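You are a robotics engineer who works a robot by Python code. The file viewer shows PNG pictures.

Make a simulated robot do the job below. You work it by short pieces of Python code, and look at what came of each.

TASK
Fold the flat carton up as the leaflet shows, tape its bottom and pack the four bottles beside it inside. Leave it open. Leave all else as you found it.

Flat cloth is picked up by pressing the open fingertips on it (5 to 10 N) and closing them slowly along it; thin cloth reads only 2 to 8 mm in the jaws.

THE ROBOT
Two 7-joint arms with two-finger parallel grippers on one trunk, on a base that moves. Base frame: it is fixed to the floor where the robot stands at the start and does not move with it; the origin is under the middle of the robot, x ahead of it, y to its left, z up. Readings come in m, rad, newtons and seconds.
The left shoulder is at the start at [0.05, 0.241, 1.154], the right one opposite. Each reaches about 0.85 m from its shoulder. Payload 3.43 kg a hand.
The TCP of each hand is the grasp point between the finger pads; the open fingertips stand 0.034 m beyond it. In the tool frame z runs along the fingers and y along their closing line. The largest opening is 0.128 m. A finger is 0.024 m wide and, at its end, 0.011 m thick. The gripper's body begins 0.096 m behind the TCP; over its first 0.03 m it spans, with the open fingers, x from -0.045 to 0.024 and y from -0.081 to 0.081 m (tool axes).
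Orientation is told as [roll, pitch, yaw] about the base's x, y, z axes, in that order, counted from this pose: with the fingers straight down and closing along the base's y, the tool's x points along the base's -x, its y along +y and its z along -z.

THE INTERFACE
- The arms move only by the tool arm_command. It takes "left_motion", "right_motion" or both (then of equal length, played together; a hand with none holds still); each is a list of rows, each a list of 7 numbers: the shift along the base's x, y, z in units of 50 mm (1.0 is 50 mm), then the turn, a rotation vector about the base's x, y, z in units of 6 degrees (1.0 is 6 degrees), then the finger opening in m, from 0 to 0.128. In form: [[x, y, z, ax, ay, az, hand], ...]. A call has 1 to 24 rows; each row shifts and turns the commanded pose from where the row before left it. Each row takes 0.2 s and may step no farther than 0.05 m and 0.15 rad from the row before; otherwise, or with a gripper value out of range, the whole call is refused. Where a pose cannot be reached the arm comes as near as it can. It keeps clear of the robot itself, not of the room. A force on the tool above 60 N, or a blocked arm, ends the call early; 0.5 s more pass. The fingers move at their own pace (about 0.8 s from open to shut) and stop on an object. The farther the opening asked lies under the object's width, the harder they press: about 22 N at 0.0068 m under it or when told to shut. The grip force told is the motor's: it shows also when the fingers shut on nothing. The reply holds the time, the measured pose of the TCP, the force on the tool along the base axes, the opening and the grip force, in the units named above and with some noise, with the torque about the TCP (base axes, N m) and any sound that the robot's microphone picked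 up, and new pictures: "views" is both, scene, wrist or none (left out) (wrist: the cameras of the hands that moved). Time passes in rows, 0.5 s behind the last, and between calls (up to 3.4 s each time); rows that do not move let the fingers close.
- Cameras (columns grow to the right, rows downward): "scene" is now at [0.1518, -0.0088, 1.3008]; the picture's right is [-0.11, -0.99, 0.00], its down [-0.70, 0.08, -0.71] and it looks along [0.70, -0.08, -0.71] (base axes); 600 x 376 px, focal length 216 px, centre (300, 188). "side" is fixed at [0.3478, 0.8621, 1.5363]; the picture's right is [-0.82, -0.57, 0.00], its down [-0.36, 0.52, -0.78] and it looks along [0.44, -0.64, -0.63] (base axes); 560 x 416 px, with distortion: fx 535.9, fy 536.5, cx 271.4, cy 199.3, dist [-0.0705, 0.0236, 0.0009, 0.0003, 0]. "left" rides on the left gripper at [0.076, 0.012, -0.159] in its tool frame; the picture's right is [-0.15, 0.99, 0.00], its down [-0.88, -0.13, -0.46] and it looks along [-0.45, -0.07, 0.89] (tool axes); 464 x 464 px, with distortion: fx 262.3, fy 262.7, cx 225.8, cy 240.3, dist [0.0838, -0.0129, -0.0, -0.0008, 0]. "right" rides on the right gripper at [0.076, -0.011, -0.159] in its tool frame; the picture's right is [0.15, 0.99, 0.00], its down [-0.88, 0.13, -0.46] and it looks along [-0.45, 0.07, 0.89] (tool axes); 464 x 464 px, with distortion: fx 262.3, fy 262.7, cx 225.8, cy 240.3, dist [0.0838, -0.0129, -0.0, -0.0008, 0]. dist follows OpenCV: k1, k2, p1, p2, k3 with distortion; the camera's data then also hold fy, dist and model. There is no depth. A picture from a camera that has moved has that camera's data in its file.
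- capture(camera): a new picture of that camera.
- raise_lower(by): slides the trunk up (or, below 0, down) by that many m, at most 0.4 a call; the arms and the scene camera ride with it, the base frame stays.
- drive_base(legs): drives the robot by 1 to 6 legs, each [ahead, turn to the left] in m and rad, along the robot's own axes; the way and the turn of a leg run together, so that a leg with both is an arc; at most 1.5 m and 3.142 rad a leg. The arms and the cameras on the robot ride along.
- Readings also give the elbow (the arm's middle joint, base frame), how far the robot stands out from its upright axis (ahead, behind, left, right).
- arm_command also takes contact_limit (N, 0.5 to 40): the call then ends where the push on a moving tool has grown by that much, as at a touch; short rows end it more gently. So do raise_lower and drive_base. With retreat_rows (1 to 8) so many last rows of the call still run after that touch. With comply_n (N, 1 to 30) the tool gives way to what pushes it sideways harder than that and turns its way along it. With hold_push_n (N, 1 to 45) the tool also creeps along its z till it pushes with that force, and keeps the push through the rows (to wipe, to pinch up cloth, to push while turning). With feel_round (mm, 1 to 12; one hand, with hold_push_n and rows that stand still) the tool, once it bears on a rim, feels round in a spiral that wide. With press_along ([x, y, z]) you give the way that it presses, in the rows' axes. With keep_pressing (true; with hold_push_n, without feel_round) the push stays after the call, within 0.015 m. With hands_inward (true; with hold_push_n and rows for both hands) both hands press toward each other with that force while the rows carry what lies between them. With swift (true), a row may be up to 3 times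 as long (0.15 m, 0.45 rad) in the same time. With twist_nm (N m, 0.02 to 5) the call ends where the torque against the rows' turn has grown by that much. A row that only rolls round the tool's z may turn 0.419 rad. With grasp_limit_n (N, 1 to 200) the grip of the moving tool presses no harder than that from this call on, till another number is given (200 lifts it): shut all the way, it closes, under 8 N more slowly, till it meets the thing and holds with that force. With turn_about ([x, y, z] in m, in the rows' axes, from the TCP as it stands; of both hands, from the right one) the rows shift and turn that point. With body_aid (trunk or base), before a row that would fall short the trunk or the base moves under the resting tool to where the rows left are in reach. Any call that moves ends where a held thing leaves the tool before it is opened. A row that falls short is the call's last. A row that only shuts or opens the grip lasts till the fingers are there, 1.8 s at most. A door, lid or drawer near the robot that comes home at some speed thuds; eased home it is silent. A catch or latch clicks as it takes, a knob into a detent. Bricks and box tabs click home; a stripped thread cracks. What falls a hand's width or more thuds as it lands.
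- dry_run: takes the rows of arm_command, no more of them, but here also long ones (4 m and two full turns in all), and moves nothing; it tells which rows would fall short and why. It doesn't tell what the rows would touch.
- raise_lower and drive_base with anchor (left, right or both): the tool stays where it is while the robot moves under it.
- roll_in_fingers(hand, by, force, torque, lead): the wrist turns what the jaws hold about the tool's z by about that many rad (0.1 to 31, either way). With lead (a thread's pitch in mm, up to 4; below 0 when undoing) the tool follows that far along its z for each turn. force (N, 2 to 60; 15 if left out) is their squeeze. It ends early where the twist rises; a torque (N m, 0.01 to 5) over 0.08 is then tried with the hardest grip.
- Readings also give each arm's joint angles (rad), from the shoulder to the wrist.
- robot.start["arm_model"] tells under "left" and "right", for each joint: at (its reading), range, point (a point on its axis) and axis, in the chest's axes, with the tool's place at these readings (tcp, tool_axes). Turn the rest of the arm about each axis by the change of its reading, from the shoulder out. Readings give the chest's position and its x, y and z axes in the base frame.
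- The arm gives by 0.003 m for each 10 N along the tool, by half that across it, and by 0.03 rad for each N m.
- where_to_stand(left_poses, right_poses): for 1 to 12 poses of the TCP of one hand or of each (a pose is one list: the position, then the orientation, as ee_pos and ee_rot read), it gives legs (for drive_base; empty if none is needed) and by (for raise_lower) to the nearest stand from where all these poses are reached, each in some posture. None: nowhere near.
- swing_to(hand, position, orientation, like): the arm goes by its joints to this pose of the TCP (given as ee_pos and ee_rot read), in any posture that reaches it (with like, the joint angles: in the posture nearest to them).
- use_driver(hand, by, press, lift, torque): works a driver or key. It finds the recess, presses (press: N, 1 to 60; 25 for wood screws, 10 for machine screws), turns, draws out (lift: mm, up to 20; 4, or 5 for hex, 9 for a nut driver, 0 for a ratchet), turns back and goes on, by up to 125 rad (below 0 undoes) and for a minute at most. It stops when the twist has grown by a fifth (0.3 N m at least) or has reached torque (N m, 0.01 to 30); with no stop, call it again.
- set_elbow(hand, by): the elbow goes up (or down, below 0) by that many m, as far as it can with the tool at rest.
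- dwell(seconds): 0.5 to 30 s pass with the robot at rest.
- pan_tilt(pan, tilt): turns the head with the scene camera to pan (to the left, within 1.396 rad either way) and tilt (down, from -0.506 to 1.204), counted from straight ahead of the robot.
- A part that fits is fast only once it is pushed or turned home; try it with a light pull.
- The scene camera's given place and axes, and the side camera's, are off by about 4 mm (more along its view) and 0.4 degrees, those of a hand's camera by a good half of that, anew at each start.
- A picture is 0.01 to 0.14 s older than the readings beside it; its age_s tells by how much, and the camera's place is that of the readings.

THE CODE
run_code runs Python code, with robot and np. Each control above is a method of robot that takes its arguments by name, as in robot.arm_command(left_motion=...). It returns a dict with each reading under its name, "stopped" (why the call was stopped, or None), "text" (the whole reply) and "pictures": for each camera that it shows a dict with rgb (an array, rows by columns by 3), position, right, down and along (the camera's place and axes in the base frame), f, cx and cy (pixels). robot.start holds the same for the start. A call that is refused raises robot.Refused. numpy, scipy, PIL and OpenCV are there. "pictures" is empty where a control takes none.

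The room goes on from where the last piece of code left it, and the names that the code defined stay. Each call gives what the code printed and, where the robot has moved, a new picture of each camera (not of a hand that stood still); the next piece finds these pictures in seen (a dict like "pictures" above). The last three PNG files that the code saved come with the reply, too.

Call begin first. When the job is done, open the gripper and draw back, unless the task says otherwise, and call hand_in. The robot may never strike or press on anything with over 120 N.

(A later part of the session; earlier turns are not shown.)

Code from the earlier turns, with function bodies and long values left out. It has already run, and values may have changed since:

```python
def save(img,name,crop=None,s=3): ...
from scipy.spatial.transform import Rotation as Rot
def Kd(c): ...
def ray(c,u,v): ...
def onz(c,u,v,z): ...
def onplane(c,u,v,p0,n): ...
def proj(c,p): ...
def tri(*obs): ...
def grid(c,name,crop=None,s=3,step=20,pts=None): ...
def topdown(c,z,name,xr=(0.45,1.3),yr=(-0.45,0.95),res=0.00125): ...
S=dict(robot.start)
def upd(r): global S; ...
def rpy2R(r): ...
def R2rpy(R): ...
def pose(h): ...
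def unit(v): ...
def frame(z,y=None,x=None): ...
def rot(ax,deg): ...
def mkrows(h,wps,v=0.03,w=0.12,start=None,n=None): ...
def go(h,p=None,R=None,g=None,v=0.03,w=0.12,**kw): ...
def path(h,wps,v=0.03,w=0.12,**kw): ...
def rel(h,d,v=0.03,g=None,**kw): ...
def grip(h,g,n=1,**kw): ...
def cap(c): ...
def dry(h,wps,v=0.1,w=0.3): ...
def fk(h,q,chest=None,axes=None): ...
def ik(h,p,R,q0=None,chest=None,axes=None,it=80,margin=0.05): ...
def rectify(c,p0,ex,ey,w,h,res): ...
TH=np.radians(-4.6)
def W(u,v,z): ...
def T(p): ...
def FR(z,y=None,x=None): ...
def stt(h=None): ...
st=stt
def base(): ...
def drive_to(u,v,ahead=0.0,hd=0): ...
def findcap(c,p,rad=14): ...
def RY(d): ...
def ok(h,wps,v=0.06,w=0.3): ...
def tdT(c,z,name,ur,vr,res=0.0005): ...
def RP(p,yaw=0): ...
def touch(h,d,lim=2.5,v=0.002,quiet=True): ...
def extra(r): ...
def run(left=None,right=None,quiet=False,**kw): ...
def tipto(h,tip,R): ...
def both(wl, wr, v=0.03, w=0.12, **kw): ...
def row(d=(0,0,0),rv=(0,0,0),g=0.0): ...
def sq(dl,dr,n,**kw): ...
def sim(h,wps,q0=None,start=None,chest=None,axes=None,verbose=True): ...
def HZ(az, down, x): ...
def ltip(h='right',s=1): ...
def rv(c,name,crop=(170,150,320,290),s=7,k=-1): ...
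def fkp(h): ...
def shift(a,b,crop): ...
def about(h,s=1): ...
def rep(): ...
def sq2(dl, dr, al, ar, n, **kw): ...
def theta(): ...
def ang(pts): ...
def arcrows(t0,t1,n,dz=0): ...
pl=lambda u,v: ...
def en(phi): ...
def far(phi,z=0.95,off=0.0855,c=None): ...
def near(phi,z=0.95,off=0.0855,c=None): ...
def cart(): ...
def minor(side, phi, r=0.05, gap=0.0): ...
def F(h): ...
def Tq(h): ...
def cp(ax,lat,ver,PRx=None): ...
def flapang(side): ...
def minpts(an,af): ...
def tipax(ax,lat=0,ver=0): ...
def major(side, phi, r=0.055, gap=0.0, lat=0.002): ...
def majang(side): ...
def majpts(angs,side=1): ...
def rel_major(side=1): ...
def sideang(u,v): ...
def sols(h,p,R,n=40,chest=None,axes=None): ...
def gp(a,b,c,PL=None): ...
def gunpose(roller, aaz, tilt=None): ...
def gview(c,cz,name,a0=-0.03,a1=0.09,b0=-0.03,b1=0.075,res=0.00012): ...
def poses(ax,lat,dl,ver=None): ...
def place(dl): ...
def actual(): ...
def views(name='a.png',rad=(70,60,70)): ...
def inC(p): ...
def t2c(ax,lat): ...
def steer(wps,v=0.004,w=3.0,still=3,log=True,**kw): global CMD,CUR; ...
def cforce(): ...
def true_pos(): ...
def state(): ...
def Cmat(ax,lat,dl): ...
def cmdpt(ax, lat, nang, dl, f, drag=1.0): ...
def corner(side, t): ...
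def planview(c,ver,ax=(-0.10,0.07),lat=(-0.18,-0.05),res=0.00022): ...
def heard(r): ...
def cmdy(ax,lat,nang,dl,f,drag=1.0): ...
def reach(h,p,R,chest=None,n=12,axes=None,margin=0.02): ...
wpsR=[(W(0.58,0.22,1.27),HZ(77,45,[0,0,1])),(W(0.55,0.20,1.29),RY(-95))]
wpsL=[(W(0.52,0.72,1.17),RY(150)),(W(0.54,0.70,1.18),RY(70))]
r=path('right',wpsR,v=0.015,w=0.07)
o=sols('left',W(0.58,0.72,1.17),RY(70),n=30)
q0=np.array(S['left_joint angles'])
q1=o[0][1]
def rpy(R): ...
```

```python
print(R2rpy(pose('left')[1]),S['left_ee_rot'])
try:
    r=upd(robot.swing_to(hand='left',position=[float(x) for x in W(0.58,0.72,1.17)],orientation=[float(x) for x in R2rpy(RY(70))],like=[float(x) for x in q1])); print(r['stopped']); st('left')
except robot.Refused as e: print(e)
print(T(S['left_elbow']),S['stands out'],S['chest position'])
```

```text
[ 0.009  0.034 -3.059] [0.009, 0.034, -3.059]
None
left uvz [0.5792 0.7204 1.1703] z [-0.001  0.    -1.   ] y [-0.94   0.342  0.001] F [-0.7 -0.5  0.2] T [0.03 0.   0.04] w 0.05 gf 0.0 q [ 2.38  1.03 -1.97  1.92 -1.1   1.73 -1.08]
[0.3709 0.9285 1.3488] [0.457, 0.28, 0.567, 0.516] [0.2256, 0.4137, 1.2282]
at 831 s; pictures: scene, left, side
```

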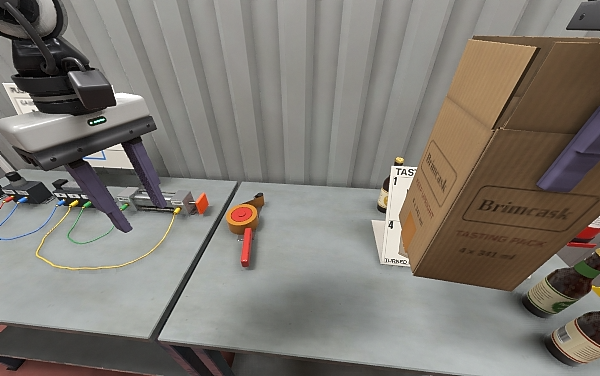

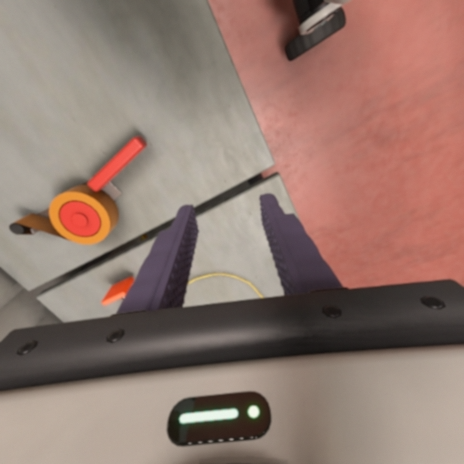

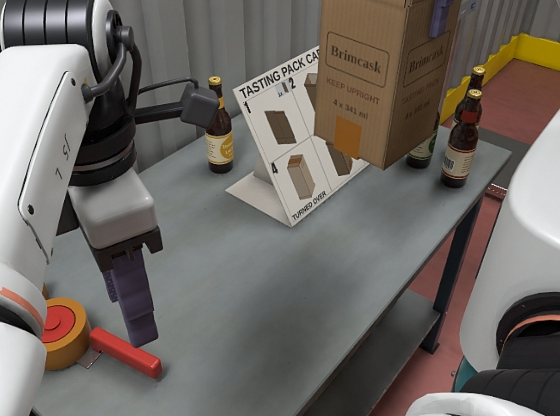

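```python
def stand(u,v,hd,z=1.228):
    a=TH+np.radians(hd); return W(u,v,z),[[np.cos(a),np.sin(a),0],[-np.sin(a),np.cos(a),0],[0,0,1]]
for (u,v,hd) in [(0.205,0.165,-70),(0.21,0.17,-80),(0.21,0.22,-85)]:
    ch,ax=stand(u,v,hd)
    for p in [(1.025,0.158,1.10),(1.025,0.158,1.033),(1.01,0.30,1.05),(1.025,0.158,1.14)]:
        e,q=reach('left',W(*p),RY(0),ch,4,ax); print((u,v,hd),p,round(e,4),np.round(q,2))
r=upd(robot.pan_tilt(pan=-1.35,tilt=0.6)); save(r['pictures']['scene'],'a.png',None,2)
```

```text
(0.205, 0.165, -70) (1.025, 0.158, 1.1) 0.0001 [-0.83  2.32 -1.15  0.69 -2.65 -1.45 -0.09]
(0.205, 0.165, -70) (1.025, 0.158, 1.033) 0.0001 [-0.9   2.28 -1.01  0.78 -2.7  -1.28 -0.09]
(0.205, 0.165, -70) (1.01, 0.3, 1.05) 0.0001 [-0.62  2.16 -1.37  0.85 -2.67 -1.29 -0.37]
(0.205, 0.165, -70) (1.025, 0.158, 1.14) 0.0001 [-0.8   2.31 -1.21  0.58 -2.63 -1.57 -0.07]
(0.21, 0.17, -80) (1.025, 0.158, 1.1) 0.0001 [-0.62  2.21 -1.48  0.79 -2.59 -1.42 -0.2 ]
(0.21, 0.17, -80) (1.025, 0.158, 1.033) 0.0 [-0.68  2.16 -1.34  0.87 -2.64 -1.25 -0.2 ]
(0.21, 0.17, -80) (1.01, 0.3, 1.05) 0.0002 [-0.39  2.04 -1.83  0.84 -2.51 -1.32 -0.49]
(0.21, 0.17, -80) (1.025, 0.158, 1.14) 0.0001 [-0.59  2.22 -1.55  0.69 -2.57 -1.53 -0.18]
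(0.21, 0.22, -85) (1.025, 0.158, 1.1) 0.0001 [-0.6   2.18 -1.54  0.76 -2.56 -1.43 -0.15]
(0.21, 0.22, -85) (1.025, 0.158, 1.033) 0.0 [-0.66  2.13 -1.39  0.85 -2.61 -1.27 -0.16]
(0.21, 0.22, -85) (1.01, 0.3, 1.05) 0.0001 [-0.36  2.04 -1.9   0.88 -2.47 -1.32 -0.47]
(0.21, 0.22, -85) (1.025, 0.158, 1.14) 0.0002 [-0.56  2.19 -1.62  0.66 -2.54 -1.55 -0.13]
at 833 s; pictures: scene, side, a.png
```

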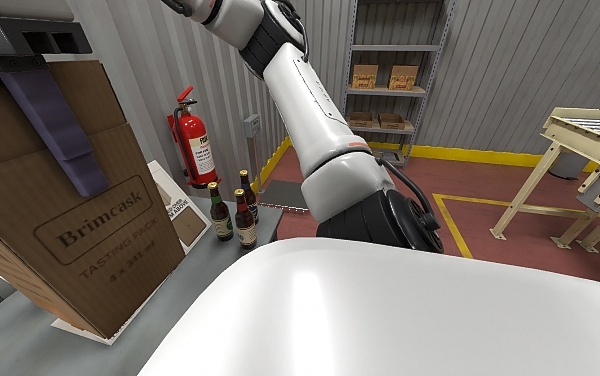

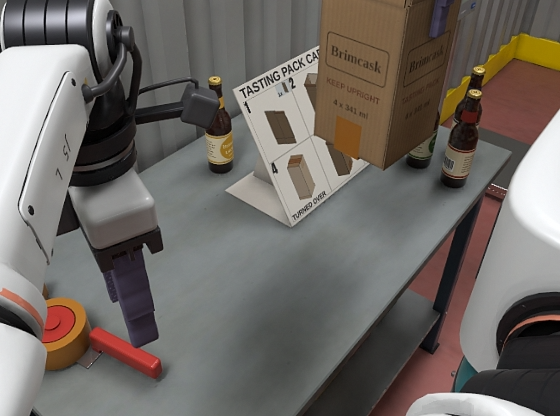

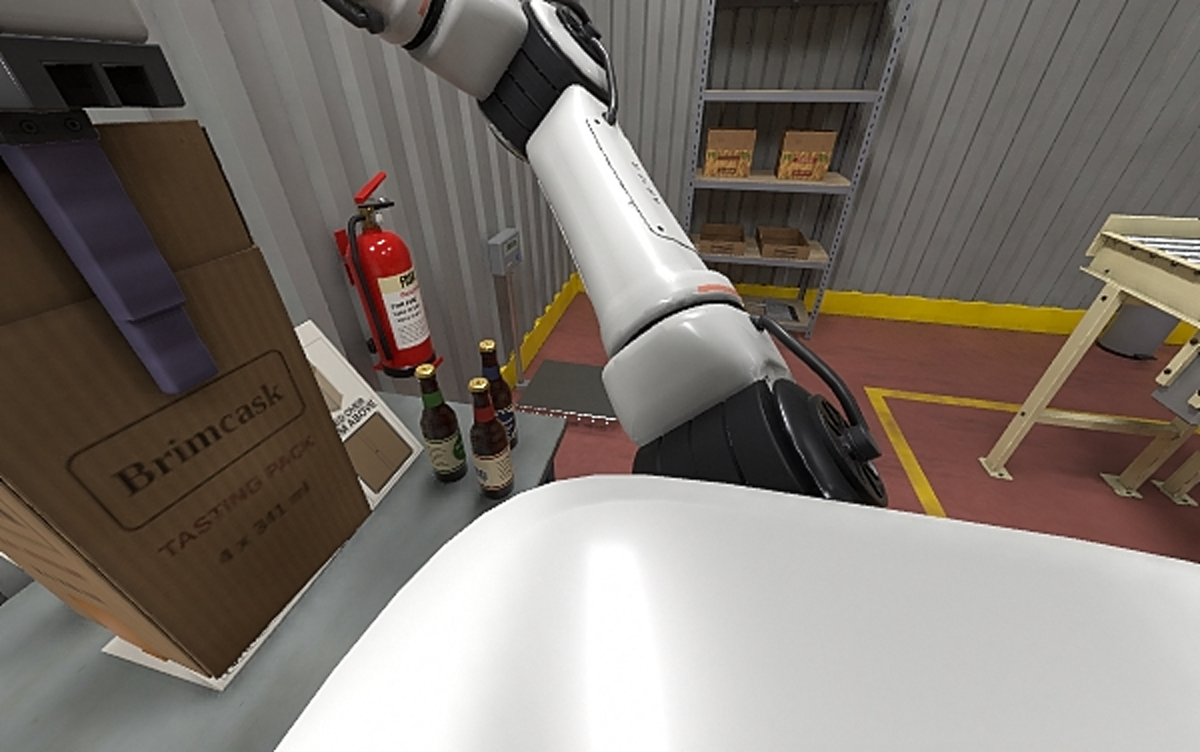

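```python
r=upd(robot.pan_tilt(pan=1.2,tilt=0.6))
r=drive_to(0.205,0.19,0,-78)
st('left'); st('right'); print(S['chest position'])
```

```text
None (array([0.2086, 0.1975]), np.float64(-77.96321827835162)) [0.457, 0.28, 0.567, 0.516]
left uvz [ 0.5726 -0.1259  1.1714] z [-0.002 -0.003 -1.   ] y [ 0.14   0.99  -0.003] F [-0.5  0.1 -0.5] T [-0.02  0.01  0.02] w 0.05 gf 0.2 q [ 2.37  1.03 -1.97  1.91 -1.1   1.73 -1.08]
right uvz [ 0.058  -0.2076  1.2904] z [ 0.    -0.002 -1.   ] y [ 0.123 -0.992  0.002] F [ 0.2  0.  -1.2] T [ 0.07 -0.01  0.  ] w 0.0029 gf 22.1 q [ 2.35  0.82 -1.6   1.72 -0.92  2.   -0.44]
[0.2226, 0.1772, 1.2301]
at 842 s; pictures: scene, right, left, side
```

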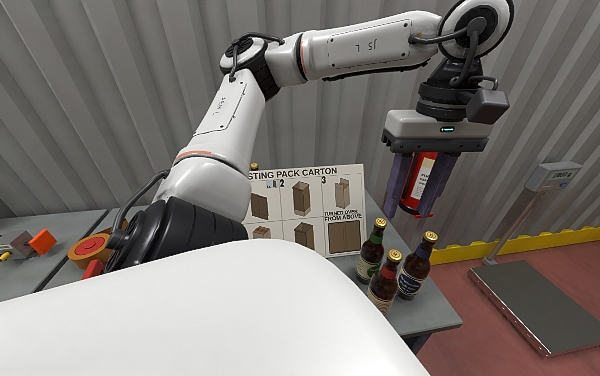

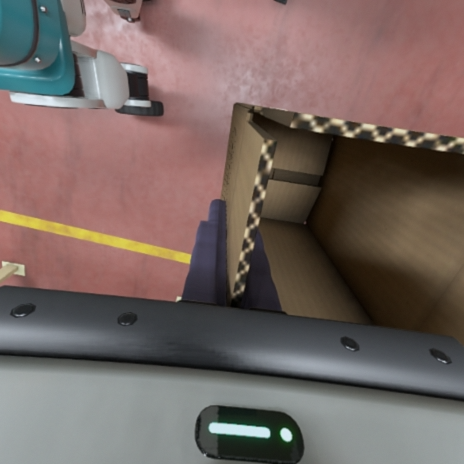

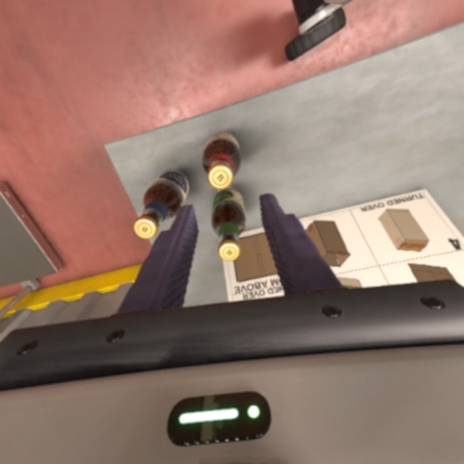

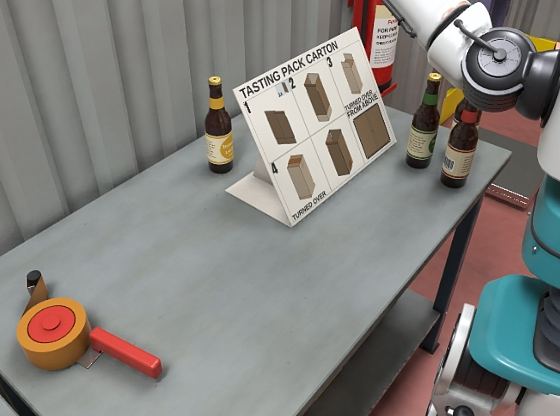

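```python
cA=seen['left']
wps=[(W(0.80,0.05,1.17),RY(0),0.06),(W(0.94,0.24,1.16),RY(10),0.06)]
sim('left',wps+[(W(1.025,0.158,1.10),RY(0)),(W(1.025,0.158,1.033),RY(0))])
if ok('left',wps+[(W(1.025,0.158,1.10),RY(0)),(W(1.025,0.158,1.033),RY(0)),(W(1.01,0.31,1.05),RY(0))]):
    r=path('left',wps,v=0.025,w=0.1)
    c1=cap('left'); grid(c1,'a.png',(100,100,400,350),3,20,[W(1.025,0.158,1.025),W(1.025,0.158,0.8)])
```

```text
[ 2.92  1.46 -2.52  1.58 -1.44  1.96 -1.7 ] err 0.092 elbow [0.76 0.23 1.27] wrist [ 0.82 -0.04  1.39]
[ 2.8   1.29 -2.52  0.08 -1.82  1.96 -2.95] err 0.137 elbow [0.75 0.21 1.32] wrist [1.04 0.24 1.4 ]
[ 2.2   1.26 -2.18  0.08 -1.56  1.81 -2.95] err 0.064 elbow [0.76 0.16 1.29] wrist [1.05 0.15 1.34]
[ 1.83  1.31 -1.84  0.08 -1.56  1.71 -2.95] err 0.033 elbow [0.76 0.16 1.25] wrist [1.06 0.14 1.27]
left hand would fall short: row 3, 4, 5, 6, 7, 8, 9, 10, 11, 12, 13, 14, 15, 16, 17 (row 3: joint 1, 6 at its end (1 is at the shoulder); short by 0.008 m and 0.0 rad; another posture of the arm reaches the last pose; with body_aid the robot looks for a place from which the rows are in reach)
at 842 s; pictures: scene, side
```

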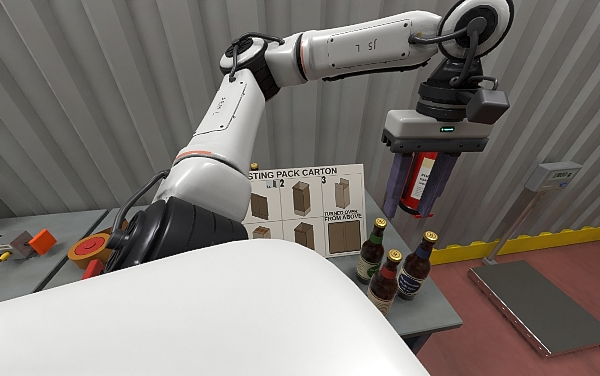

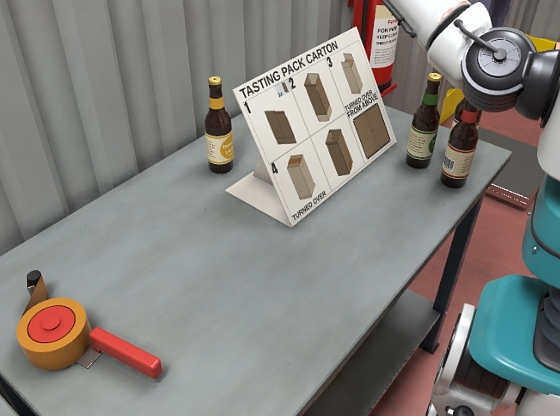

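```python
for p in [(1.025,0.158,1.033),(1.025,0.158,1.10),(1.01,0.31,1.05),(0.80,0.35,1.05),(0.70,0.15,1.15)]:
    print(p); o=sols('left',W(*p),RY(0),n=50)
```

```text
(1.025, 0.158, 1.033)
0.58 [ 2.    0.88  1.7   0.84 -2.08 -1.42 -0.3 ] [0.73 0.09 1.3 ]
0.57 [ 0.37  1.84 -0.8   0.84  2.04 -1.44  0.45] [0.75 0.27 1.3 ]
0.44 [ 1.76  0.87  1.53  0.84 -1.73 -1.57 -0.35] [0.74 0.07 1.27]
0.39 [ 1.69  0.88  1.48  0.84 -1.63 -1.62 -0.36] [0.74 0.07 1.25]
0.37 [ 1.66  0.88  1.46  0.84 -1.58 -1.64 -0.36] [0.74 0.07 1.25]
0.35 [ 1.08  1.73 -1.08  0.84 -1.52  1.62 -2.65] [0.75 0.28 1.25]
0.35 [ 1.04  1.73 -1.06  0.84 -1.5   1.62 -2.65] [0.75 0.28 1.25]
0.35 [ 0.92  1.74 -0.99  0.84 -1.45  1.59 -2.65] [0.75 0.28 1.26]
(1.025, 0.158, 1.1)
0.46 [ 2.15  0.87  1.55  0.76 -2.13 -1.55 -0.26] [0.73 0.1  1.33]
0.44 [ 0.19  1.92 -0.61  0.76  2.1  -1.56  0.4 ] [0.74 0.26 1.33]
0.37 [ 2.    0.88  1.42  0.75 -1.89 -1.64 -0.3 ] [0.73 0.09 1.31]
0.29 [ 1.88  0.89  1.32  0.76 -1.7  -1.72 -0.32] [0.74 0.08 1.29]
0.29 [ 1.88  0.89  1.31  0.75 -1.69 -1.72 -0.32] [0.74 0.08 1.29]
0.24 [ 0.6   1.74 -0.46  0.75 -1.57  1.77 -2.68] [0.75 0.27 1.28]
0.23 [ 0.11  1.97 -0.66  0.76 -0.91  1.52 -2.77] [0.74 0.25 1.34]
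0.2 [ 0.72  1.71 -0.48  0.75 -1.68  1.81 -2.69] [0.75 0.27 1.27]
(1.01, 0.31, 1.05)
0.5 [ 2.12  1.09  1.38  0.87 -1.95 -1.5  -0.61] [0.75 0.15 1.3 ]
0.47 [2.14 1.09 1.38 0.87 1.17 1.5  2.53] [0.75 0.15 1.3 ]
0.46 [2.02 1.1  1.36 0.87 1.3  1.55 2.51] [0.76 0.15 1.29]
0.45 [2.21 1.09 1.39 0.87 1.09 1.46 2.55] [0.75 0.16 1.31]
0.39 [1.88 1.12 1.35 0.87 1.44 1.62 2.5 ] [0.76 0.15 1.27]
0.39 [ 1.87  1.12  1.35  0.87 -1.7  -1.62 -0.64] [0.76 0.15 1.27]
0.38 [-0.68  2.08 -1.71  0.87  0.82  1.36  2.62] [0.75 0.18 1.33]
0.36 [ 1.8   1.12  1.34  0.87 -1.63 -1.65 -0.64] [0.76 0.15 1.26]
(0.8, 0.35, 1.05)
0.59 [2.13 0.75 1.28 1.92 1.22 1.34 1.81] [0.71 0.07 1.35]
0.59 [2.37 0.7  1.26 1.92 1.07 1.17 1.89] [0.69 0.09 1.4 ]
0.52 [1.92 0.79 1.31 1.92 1.34 1.49 1.76] [0.72 0.06 1.3 ]
0.49 [ 1.89  0.8   1.32  1.92 -1.78 -1.52 -1.38] [0.72 0.06 1.3 ]
0.3 [ 1.62  0.84  1.38  1.92 -1.66 -1.71 -1.41] [0.73 0.06 1.24]
0.26 [ 1.57  0.85  1.39  1.92 -1.63 -1.74 -1.41] [0.73 0.06 1.23]
0.25 [1.54 0.85 1.4  1.92 1.52 1.76 1.73] [0.73 0.06 1.23]
0.2 [1.47 0.86 1.42 1.92 1.55 1.81 1.73] [0.74 0.07 1.21]
(0.7, 0.15, 1.15)
0.24 [ 2.24 -0.16  1.33  2.27  0.85  1.39  2.38] [ 0.47 -0.04  1.43]
0.23 [ 2.27 -0.17  1.35  2.27  0.83  1.37  2.4 ] [ 0.47 -0.04  1.43]
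0.2 [ 1.26  2.35 -0.83  2.27 -1.06  1.8  -1.72] [0.64 0.43 1.31]
0.2 [ 1.78  0.03  1.05  2.27 -2.08 -1.81 -1.05] [ 0.54 -0.09  1.31]
0.2 [ 1.78  0.03  1.05  2.27 -2.08 -1.81 -1.05] [ 0.54 -0.09  1.31]
0.18 [ 1.21  2.39 -0.82  2.27 -1.04  1.76 -1.75] [0.63 0.44 1.32]
0.17 [ 1.76  0.04  1.03  2.27 -2.07 -1.83 -1.07] [ 0.55 -0.09  1.3 ]
0.16 [1.75 0.05 1.03 2.27 1.07 1.84 2.07] [ 0.55 -0.09  1.3 ]
at 842 s; pictures: none, as the robot has not moved
```

```python
q1,e=ik('left',W(0.78,0.22,1.14),RY(40),[0.9,2.25,-0.6,1.9,-1.0,1.7,-1.5]); print(q1,e)
q0=np.array(S['left_joint angles'])
for s in np.linspace(0,1,9):
    p,R,pts,_=fk('left',q0+(q1-q0)*s); print(round(s,2),np.round(T(p),2),np.round(T(R[:,2]),2),'elbow',np.round(T(pts[3]),2))
wps=[(W(0.94,0.22,1.14),RY(40)),(W(1.025,0.158,1.10),RY(40)),(W(1.025,0.158,1.033),RY(40)),(W(1.01,0.31,1.05),RY(40)),(W(0.85,0.34,1.05),RY(40)),(W(0.72,0.34,1.04),RY(40))]
sim('left',wps,q0=q1)
```

```text
[ 1.2146  2.5156 -1.0353  2.0216 -1.1699  1.7206 -1.4685] 9.772337963774334e-06
0.0 [ 0.57 -0.12  1.17] [ 0. -0. -1.] elbow [0.73 0.13 1.35]
0.12 [ 0.59 -0.11  1.15] [-0.15 -0.01 -0.99] elbow [0.75 0.15 1.3 ]
0.25 [ 0.62 -0.09  1.12] [-0.27 -0.03 -0.96] elbow [0.76 0.2  1.26]
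0.38 [ 0.65 -0.05  1.1 ] [-0.33 -0.07 -0.94] elbow [0.76 0.25 1.23]
0.5 [ 0.69 -0.01  1.09] [-0.35 -0.11 -0.93] elbow [0.75 0.3  1.22]
0.62 [0.72 0.04 1.08] [-0.32 -0.14 -0.94] elbow [0.72 0.35 1.23]
0.75 [0.75 0.1  1.08] [-0.24 -0.14 -0.96] elbow [0.69 0.4  1.25]
0.88 [0.77 0.16 1.1 ] [-0.13 -0.09 -0.99] elbow [0.65 0.44 1.28]
1.0 [0.78 0.22 1.14] [ 0.  0. -1.] elbow [0.6  0.45 1.32]
[ 1.04  2.15 -1.    1.31 -1.33  1.75 -1.81] err 0.000 elbow [0.69 0.38 1.32] wrist [0.94 0.22 1.38]
[ 0.72  1.71 -0.48  0.76 -1.68  1.81 -1.99] err 0.000 elbow [0.75 0.27 1.27] wrist [1.02 0.16 1.34]
[ 0.81  1.75 -0.94  0.84 -1.4   1.57 -1.96] err 0.000 elbow [0.75 0.28 1.27] wrist [1.03 0.16 1.27]
[ 0.96  2.04 -1.36  0.87 -1.15  1.49 -2.24] err 0.000 elbow [0.71 0.35 1.3 ] wrist [1.01 0.31 1.29]
[ 1.79  2.52 -1.36  1.73 -1.7   1.93 -1.91] err 0.000 elbow [0.6  0.47 1.18] wrist [0.85 0.34 1.29]
[ 1.63  2.52 -1.42  2.04 -1.51  1.96 -1.55] err 0.085 elbow [0.6  0.47 1.22] wrist [0.8  0.26 1.28]
at 842 s; pictures: none, as the robot has not moved
```

```python
r=go('left',W(0.60,-0.07,1.18),RY(5),0.06,v=0.02)
q1,e=ik('left',W(0.80,0.18,1.16),RY(40),[0.9,2.25,-0.6,1.9,-1.0,1.7,-1.5]); print(q1,e)
q0=np.array(S['left_joint angles'])
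for s in np.linspace(0,1,7):
    p,R,pts,_=fk('left',q0+(q1-q0)*s); print(round(s,2),np.round(T(p),2),np.round(T(R[:,2]),2),'elbow',np.round(T(pts[3]),2))
try:
    r=upd(robot.swing_to(hand='left',position=[float(x) for x in W(0.80,0.18,1.16)],orientation=[float(x) for x in R2rpy(RY(40))],like=[float(x) for x in q1])); print(r['stopped']); st('left')
except robot.Refused as e: print(e)
c1=cap('left')
wps=[(W(0.94,0.22,1.14),RY(40)),(W(1.025,0.158,1.10),RY(40)),(W(1.025,0.158,1.033),RY(40)),(W(1.01,0.31,1.05),RY(40)),(W(0.90,0.31,1.05),RY(40))]
ok('left',wps)
grid(c1,'a.png',None,2,20,[W(1.025,0.158,1.025),W(1.025,0.158,0.8)])
```

```text
left uvz [ 0.5995 -0.0709  1.1798] z [-0.002 -0.002 -1.   ] y [-0.094  0.996 -0.002] F [-0.2  0.9  0.3] T [-0.01 -0.03 -0.01] w 0.0597 gf 0.1 q [ 2.47  1.22 -1.96  2.03 -1.09  1.86 -0.86]
[ 1.0183  2.4318 -0.9204  1.9136 -1.0943  1.6662 -1.4416] 6.2794613374819054e-06
0.0 [ 0.6  -0.07  1.18] [-0. -0. -1.] elbow [0.75 0.17 1.32]
0.17 [ 0.62 -0.06  1.14] [-0.21 -0.01 -0.98] elbow [0.76 0.21 1.27]
0.33 [ 0.65 -0.03  1.11] [-0.34 -0.05 -0.94] elbow [0.76 0.26 1.23]
0.5 [0.69 0.01 1.09] [-0.38 -0.1  -0.92] elbow [0.74 0.32 1.22]
0.67 [0.73 0.06 1.09] [-0.32 -0.13 -0.94] elbow [0.71 0.37 1.24]
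0.83 [0.77 0.13 1.11] [-0.19 -0.1  -0.98] elbow [0.67 0.41 1.29]
1.0 [0.8  0.18 1.16] [ 0. -0. -1.] elbow [0.62 0.42 1.36]
None
left uvz [0.8009 0.1802 1.1619] z [-0.001 -0.002 -1.   ] y [-0.644  0.765 -0.001] F [-0.3  0.6 -0.2] T [-0.02 -0.01  0.01] w 0.0597 gf 0.1 q [ 1.02  2.44 -0.92  1.91 -1.09  1.67 -1.44]
every row is in reach
at 847 s; pictures: scene, left, side, a.png
```

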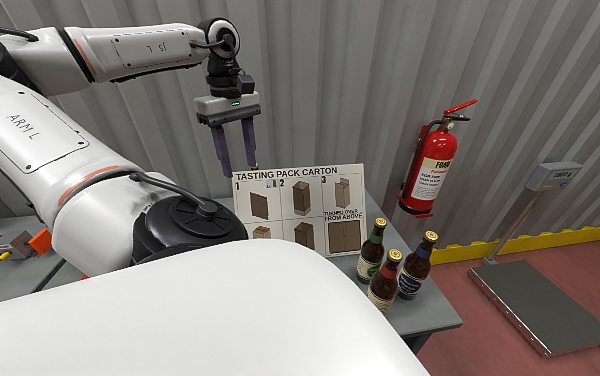

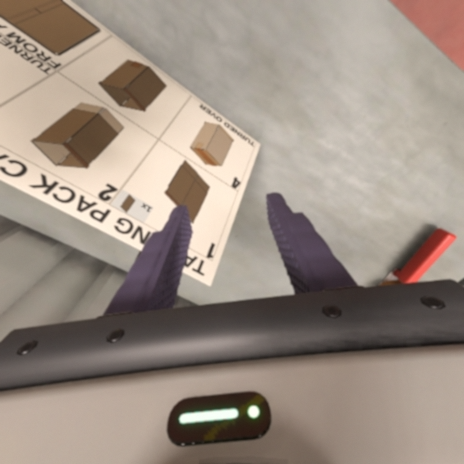

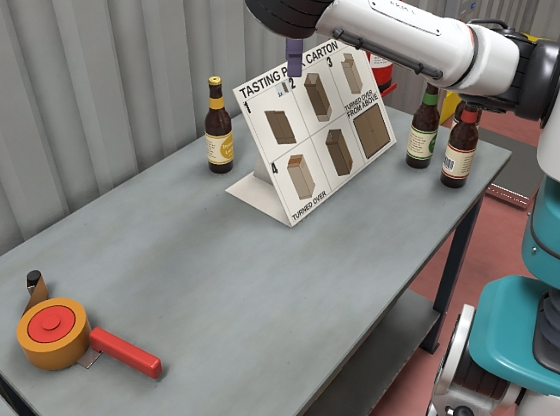

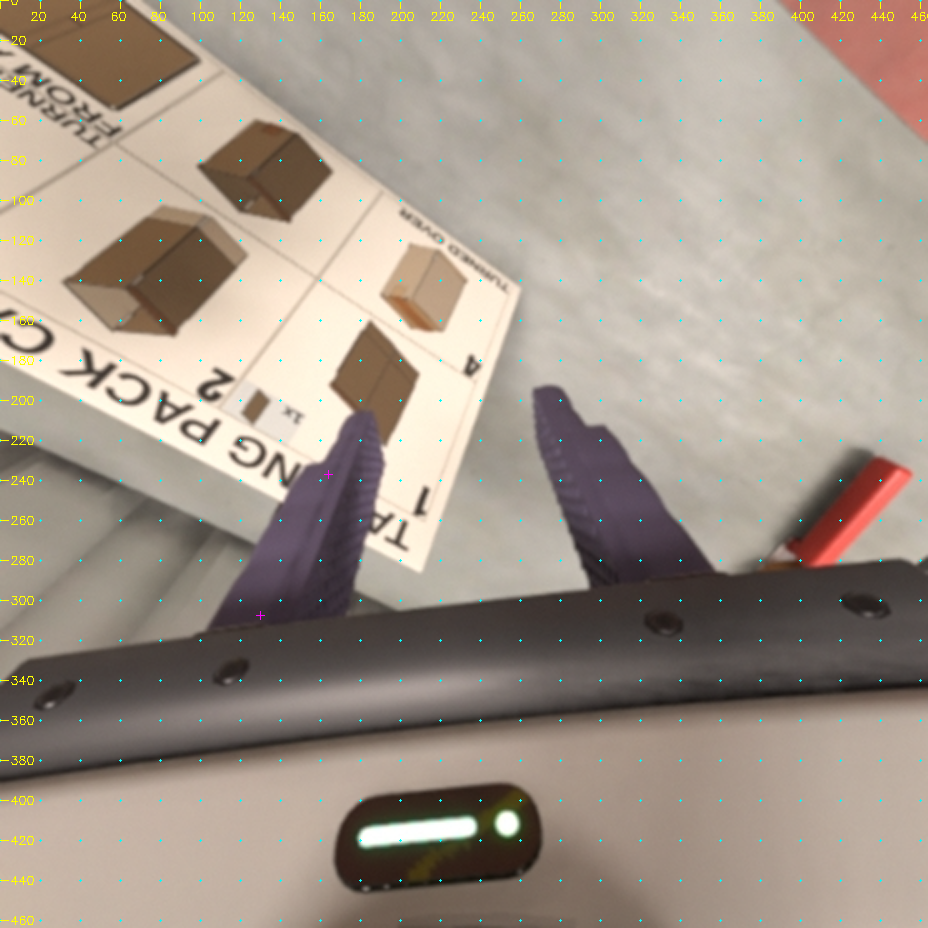

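```python
r=go('left',W(0.97,0.15,1.14),RY(40),v=0.02); c1=cap('left')
r=go('left',W(1.022,0.158,1.10),RY(40),v=0.012); c2=cap('left')
Y=W(1.025,0.158,1.025)
for c in (c1,c2):
    q=findcap(c,Y,22); print(q,proj(c,Y), T(onz(c,q,1.025)) if q else None)
grid(c1,'a.png',(140,140,320,300),4,20,[Y]); grid(c2,'b.png',(140,140,320,300),4,20,[Y])
print(T(S['left_elbow']))
```

```text
left uvz [0.9704 0.1489 1.1387] z [-0.006 -0.001 -1.   ] y [-0.644  0.765  0.003] F [ 1.2 -1.1 -1.2] T [ 0.02 -0.01 -0.01] w 0.0597 gf 0.0 q [ 0.7   1.98 -0.72  1.11 -1.29  1.73 -1.78]
left uvz [1.0219 0.1588 1.1002] z [ 0.005  0.008 -1.   ] y [-0.638  0.77   0.003] F [ 0.6 -0.5  0.1] T [-0.    0.01  0.  ] w 0.0597 gf 0.0 q [ 0.52  1.82 -0.56  0.8  -1.41  1.7  -1.98]
Traceback (most recent call last):
  File "code124", line 5, in <module>
    q=findcap(c,Y,22); print(q,proj(c,Y), T(onz(c,q,1.025)) if q else None)
                                            ~~~^^^^^^^^^^^
TypeError: onz() missing 1 required positional argument: 'z'
at 851 s; pictures: scene, left, side
```

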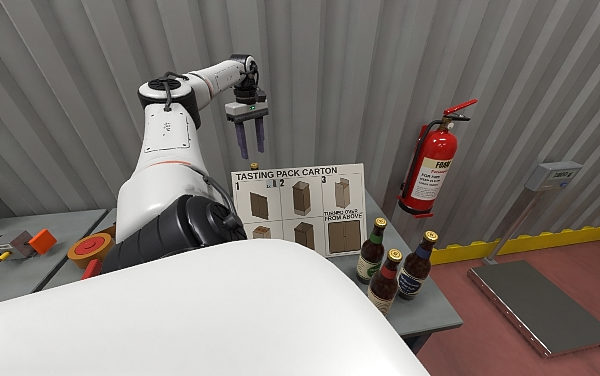

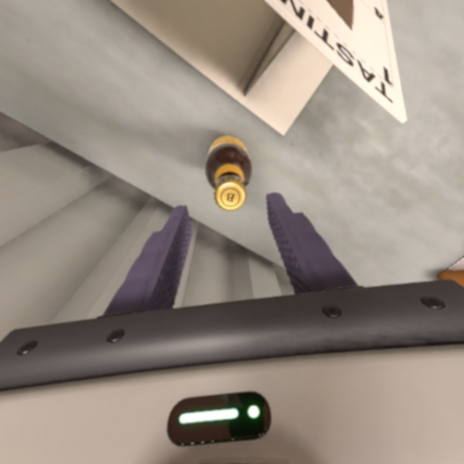

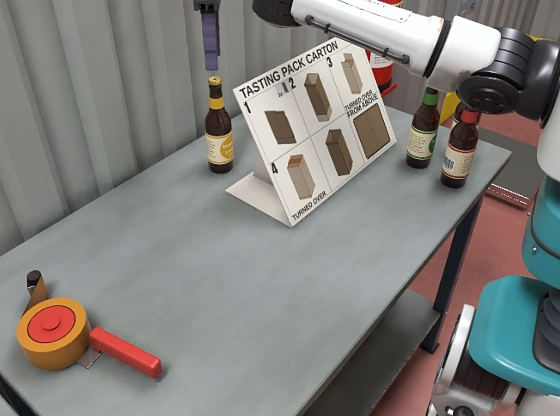

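```python
grid(c1,'a.png',(170,180,290,290),6,10,[Y]); grid(c2,'b.png',(170,140,290,250),6,10,[Y])
for c in (c1,c2):
    q=findcap(c,Y,18); print(q,proj(c,Y), T(onz(c,*q,1.025)) if q else None)
```

```text
(212.89888046226073, 228.16720837847598) [207.2932 233.4158] [1.0159 0.1602 1.025 ]
(228.38009179575445, 197.3459552495697) [222.5063 203.5049] [1.0171 0.1596 1.025 ]
at 851 s; pictures: a.png, b.png
```

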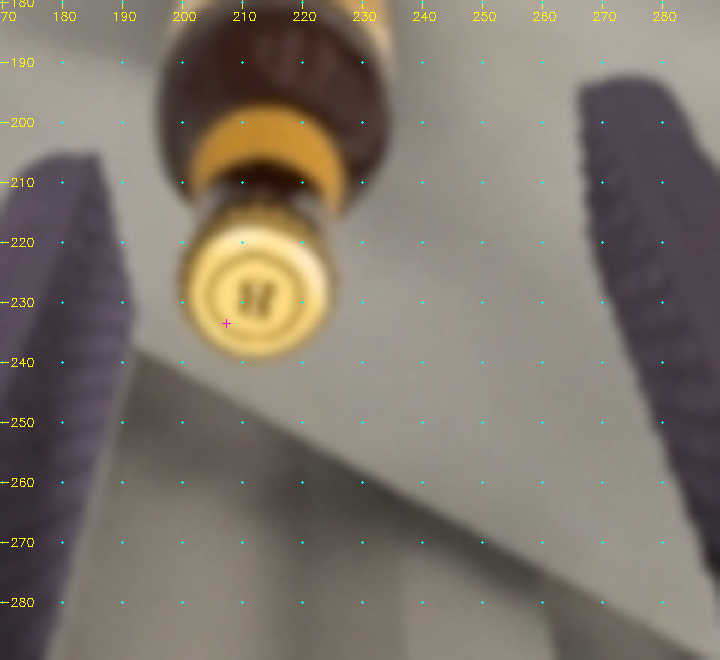

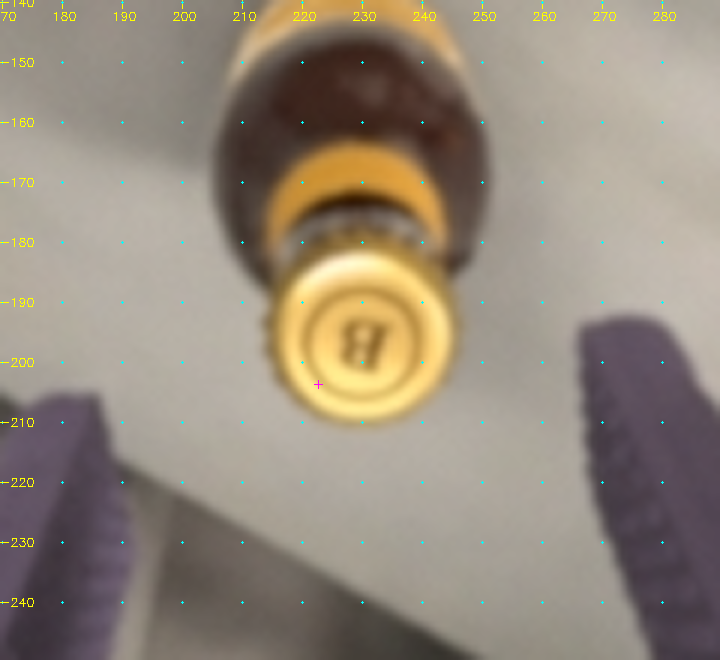

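```python
a=onz(c1,212.3,229,1.025); b=onz(c2,230,196.8,1.025); print(T(a),T(b))
Y=(a+b)/2
r=go('left',Y+[0,0,0.07],RY(40),v=0.01)
r=go('left',Y+[0,0,0.0],RY(40),v=0.005,contact_limit=5)
c=cap('left'); grid(c,'a.png',(150,100,310,300),4,10,[Y])
```

```text
[1.0171 0.1601 1.025 ] [1.0159 0.1606 1.025 ]
left uvz [1.0172 0.1604 1.0934] z [ 0.005 -0.003 -1.   ] y [-0.647  0.763 -0.006] F [-0.6  0.4 -0.5] T [-0.03  0.02 -0.04] w 0.0597 gf 0.2 q [ 0.61  1.84 -0.69  0.86 -1.36  1.66 -1.95]
left uvz [1.0143 0.1602 1.026 ] z [-0.006 -0.002 -1.   ] y [-0.644  0.765  0.002] F [0.6 0.5 0.2] T [-0.03 -0.02  0.02] w 0.0597 gf 0.0 q [ 0.69  1.83 -0.98  0.92 -1.24  1.48 -1.94]
at 855 s; pictures: scene, left, side, a.png
```

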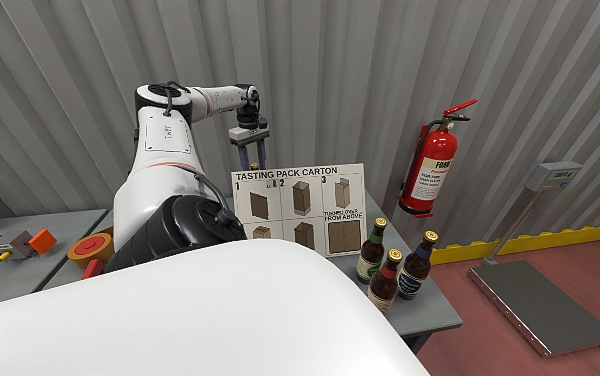

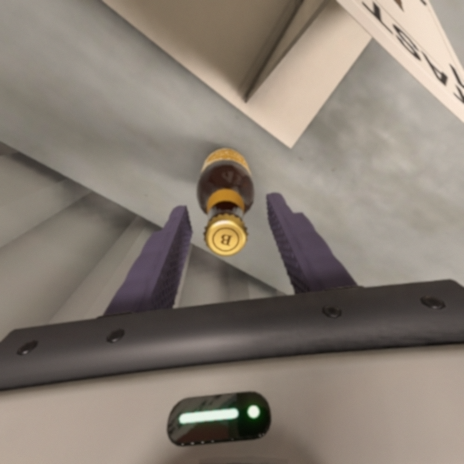

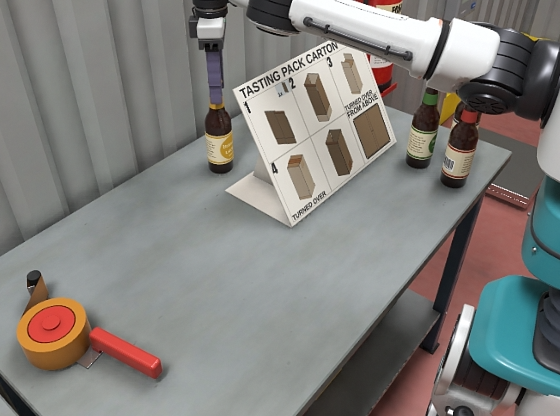

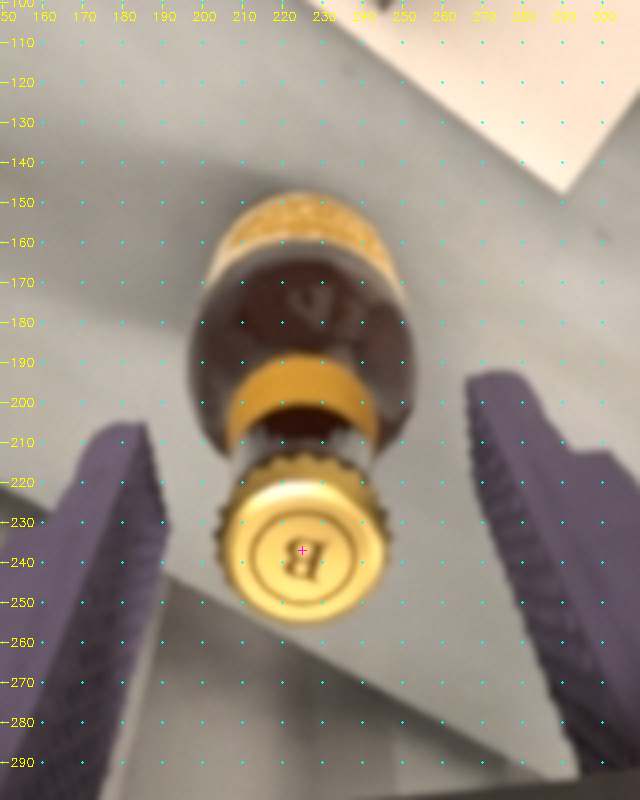

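```python
p,R=pose('left')
r=rel('left',-0.003*R[:,1],v=0.003,quiet=True)
r=run(left=[row(g=g) for g in (0.05,0.042,0.035,0.028,0.0,0.0,0.0)])
r=rel('left',W(0,0,0.02),v=0.005)
c=cap('left'); grid(c,'a.png',(150,100,310,300),4,10)
```

```text
left uvz [1.0167 0.1578 1.0247] z [-0.007 -0.002 -1.   ] y [-0.644  0.765  0.003] F [-0.5 -0.5 -0.6] T [0.01 0.   0.04] w 0.0288 gf 21.8 q [ 0.68  1.81 -0.96  0.9  -1.26  1.49 -1.94]
left uvz [1.0184 0.1566 1.046 ] z [-0.004 -0.    -1.   ] y [-0.646  0.763  0.002] F [-0.5  0.3 -5.1] T [ 0.   -0.01 -0.01] w 0.0288 gf 21.3 q [ 0.66  1.82 -0.87  0.89 -1.3   1.55 -1.94]
at 859 s; pictures: scene, left, side, a.png
```

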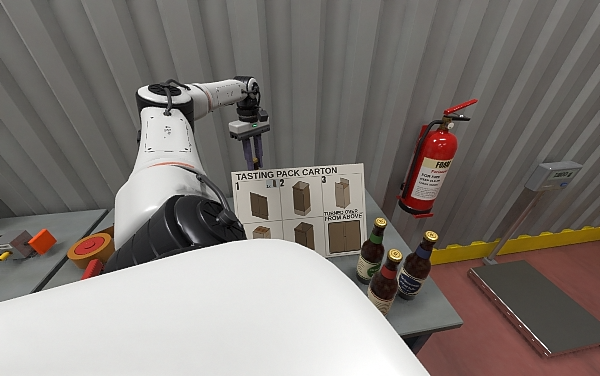

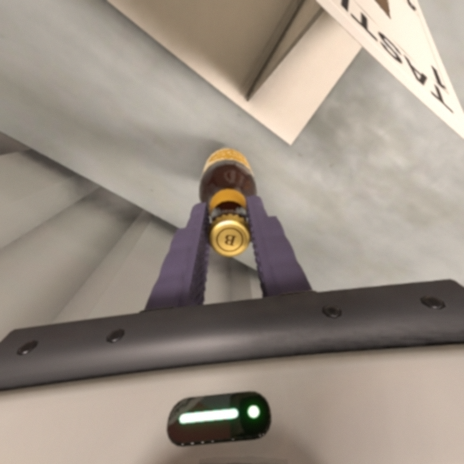

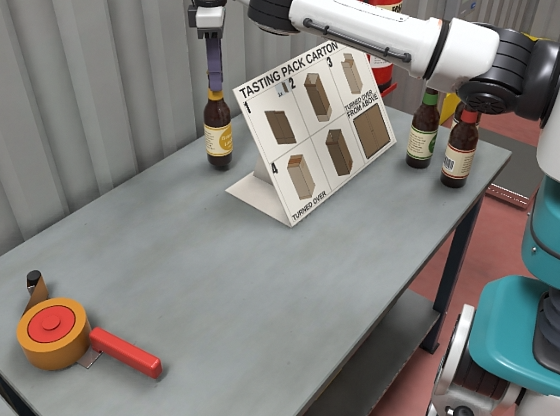

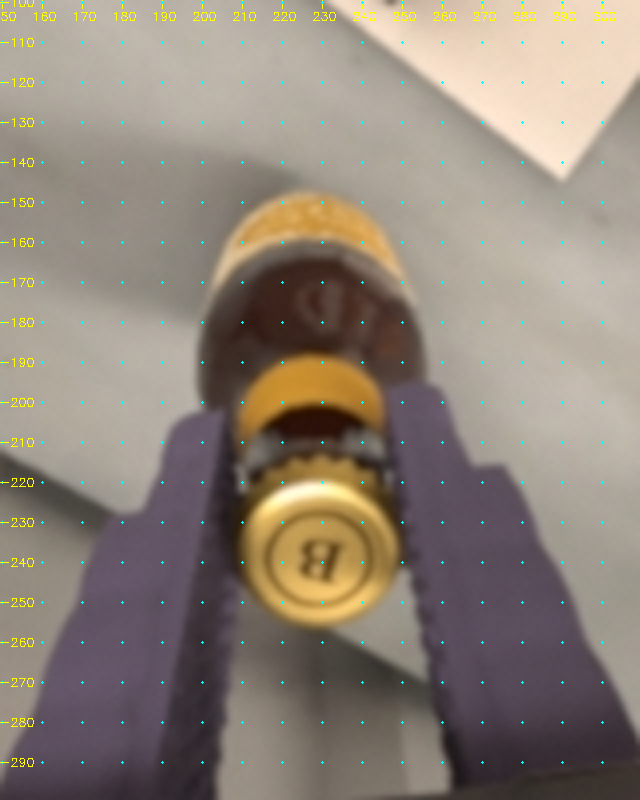

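```python
wps=[(W(1.015,0.24,1.05),RY(40)),(W(0.99,0.32,1.05),RY(40)),(W(0.90,0.32,1.05),RY(40))]
if ok('left',wps): r=path('left',wps,v=0.015)
for (u,v,hd) in [(0.173,0.365,-78)]:
    ch,ax=stand(u,v,hd)
    sim('left',[(W(0.78,0.40,1.05),RY(40)),(W(0.72,0.34,1.05),RY(40)),(W(0.72,0.34,1.025),RY(40)),(W(0.72,0.34,1.15),RY(40))],chest=ch,axes=ax)
```

```text
every row is in reach
left uvz [0.9012 0.3193 1.0501] z [-0.002  0.004 -1.   ] y [-0.637  0.771  0.004] F [ 0.2 -0.6 -5.6] T [-0.02  0.04 -0.02] w 0.0288 gf 22.1 q [ 0.99  2.44 -1.47  1.54 -1.11  1.31 -2.03]
[ 1.01  2.52 -1.33  1.99 -1.19  1.3  -1.61] err 0.000 elbow [0.57 0.6  1.36] wrist [0.78 0.4  1.29]
[ 0.95  2.49 -1.2   2.22 -1.19  1.26 -1.32] err 0.000 elbow [0.58 0.59 1.37] wrist [0.72 0.34 1.29]
[ 0.94  2.46 -1.27  2.23 -1.25  1.19 -1.3 ] err 0.000 elbow [0.59 0.59 1.37] wrist [0.72 0.34 1.26]
[ 1.    2.52 -0.9   2.09 -1.03  1.59 -1.34] err 0.000 elbow [0.57 0.6  1.37] wrist [0.72 0.34 1.39]
at 863 s; pictures: scene, left, side
```

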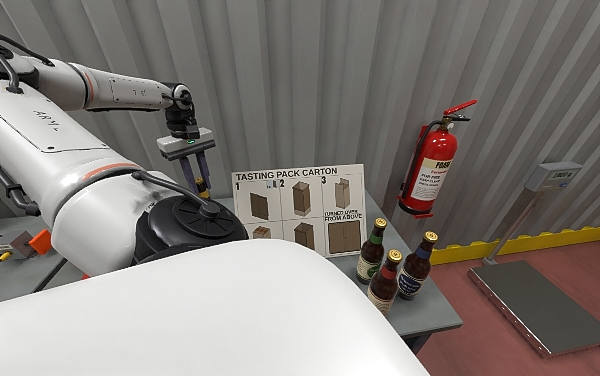

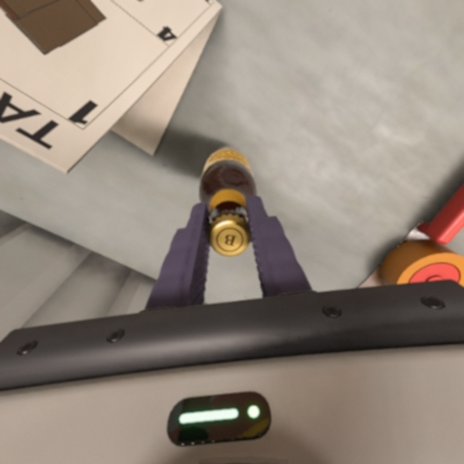

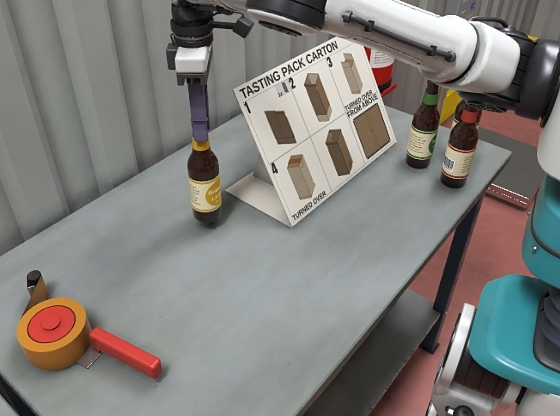

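```python
r=rel('left',W(0,0,0.04),v=0.012,quiet=True)
r=upd(robot.drive_base(legs=[[-0.17,0.0]])); print(r['stopped'],base()); st('left')
wps=[(W(0.78,0.38,1.07),RY(40)),(W(0.70,0.32,1.045),RY(40))]
if ok('left',wps+[(W(0.70,0.32,1.02),RY(40)),(W(0.70,0.32,1.15),RY(40))]): r=path('left',wps,v=0.015)
```

```text
None (array([0.1713, 0.3634]), np.float64(-77.67673938078622))
left uvz [0.8644 0.4905 1.0907] z [ 0.005 -0.006 -1.   ] y [-0.637  0.771 -0.008] F [ 0.9  0.7 -5.5] T [-0.02  0.04  0.01] w 0.0288 gf 21.8 q [ 0.95  2.48 -1.38  1.51 -1.07  1.4  -2.06]
every row is in reach
left uvz [0.7008 0.3171 1.043 ] z [-0.001  0.003 -1.   ] y [-0.644  0.765  0.003] F [ 1.3  0.1 -5. ] T [-0.01  0.01  0.02] w 0.0288 gf 21.7 q [ 0.92  2.45 -1.17  2.29 -1.22  1.23 -1.21]
at 870 s; pictures: scene, right, left, side
```

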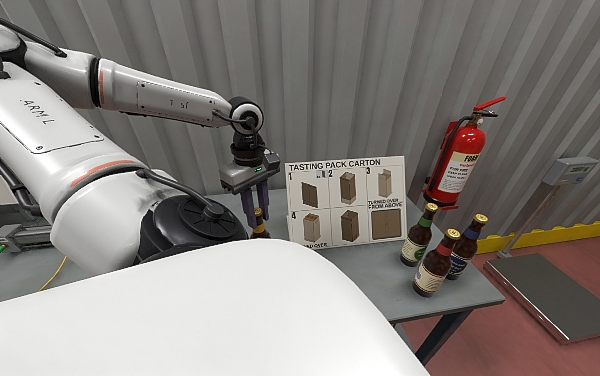

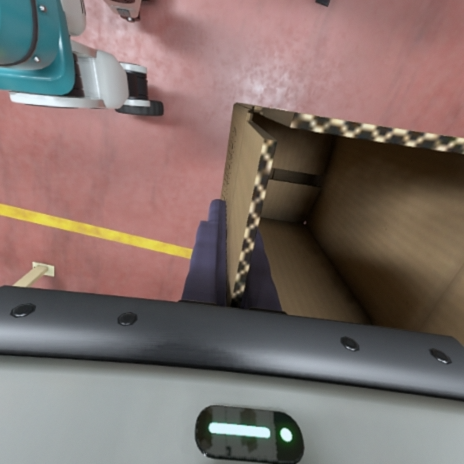

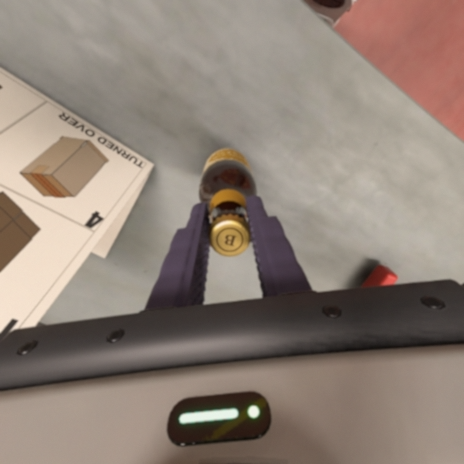

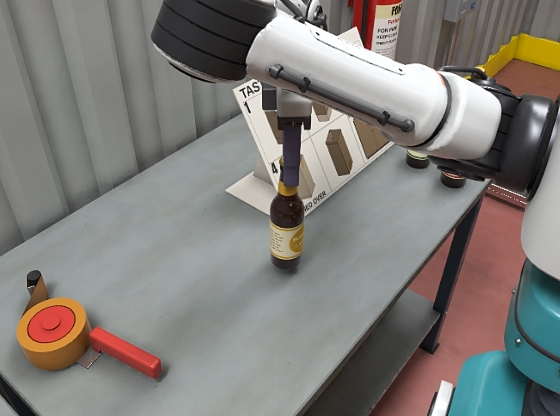

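```python
wps=[(W(0.67,0.2,1.05),RY(20)),(W(0.66,-0.02,1.045),RY(-10))]
ext=[(W(0.66,-0.02,1.02),RY(-10)),(W(0.66,-0.02,1.13),RY(-10))]
sim('left',wps+ext)
if ok('left',wps+ext):
    r=path('left',wps,v=0.015,w=0.08)
    r=rel('left',W(0,0,-0.028),v=0.003,contact_limit=5)
```

```text
[ 0.74  2.05 -0.77  2.23 -1.28  1.38 -1.13] err 0.000 elbow [0.68 0.5  1.34] wrist [0.67 0.2  1.29]
[ 1.15  1.03 -0.82  1.6  -1.79  1.95 -1.51] err 0.000 elbow [0.71 0.26 1.17] wrist [ 0.66 -0.02  1.28]
[ 1.09  1.04 -0.83  1.61 -1.81  1.89 -1.52] err 0.000 elbow [0.71 0.26 1.17] wrist [ 0.66 -0.02  1.26]
[ 1.66  1.06 -1.27  1.51 -1.55  1.96 -1.5 ] err 0.000 elbow [0.71 0.25 1.25] wrist [ 0.66 -0.02  1.37]
every row is in reach
left uvz [ 0.6591 -0.0202  1.0438] z [ 0.003 -0.002 -1.   ] y [ 0.173  0.985 -0.001] F [-0.1  0.3 -5.5] T [ 0.01  0.03 -0.01] w 0.0288 gf 21.9 q [ 1.27  1.08 -1.    1.6  -1.71  1.88 -1.49]
STOP 0 stopped in row 10 (left hand): the force on the tool changed by as much as was asked; the commanded 
left uvz [ 0.6596 -0.0183  1.0248] z [ 0.001  0.001 -1.   ] y [0.173 0.985 0.001] F [ 0.1 -1.3 -4.3] T [0.05 0.04 0.  ] w 0.0288 gf 22.4 q [ 1.23  1.09 -1.01  1.61 -1.72  1.83 -1.5 ]
at 877 s; pictures: scene, left, side
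```

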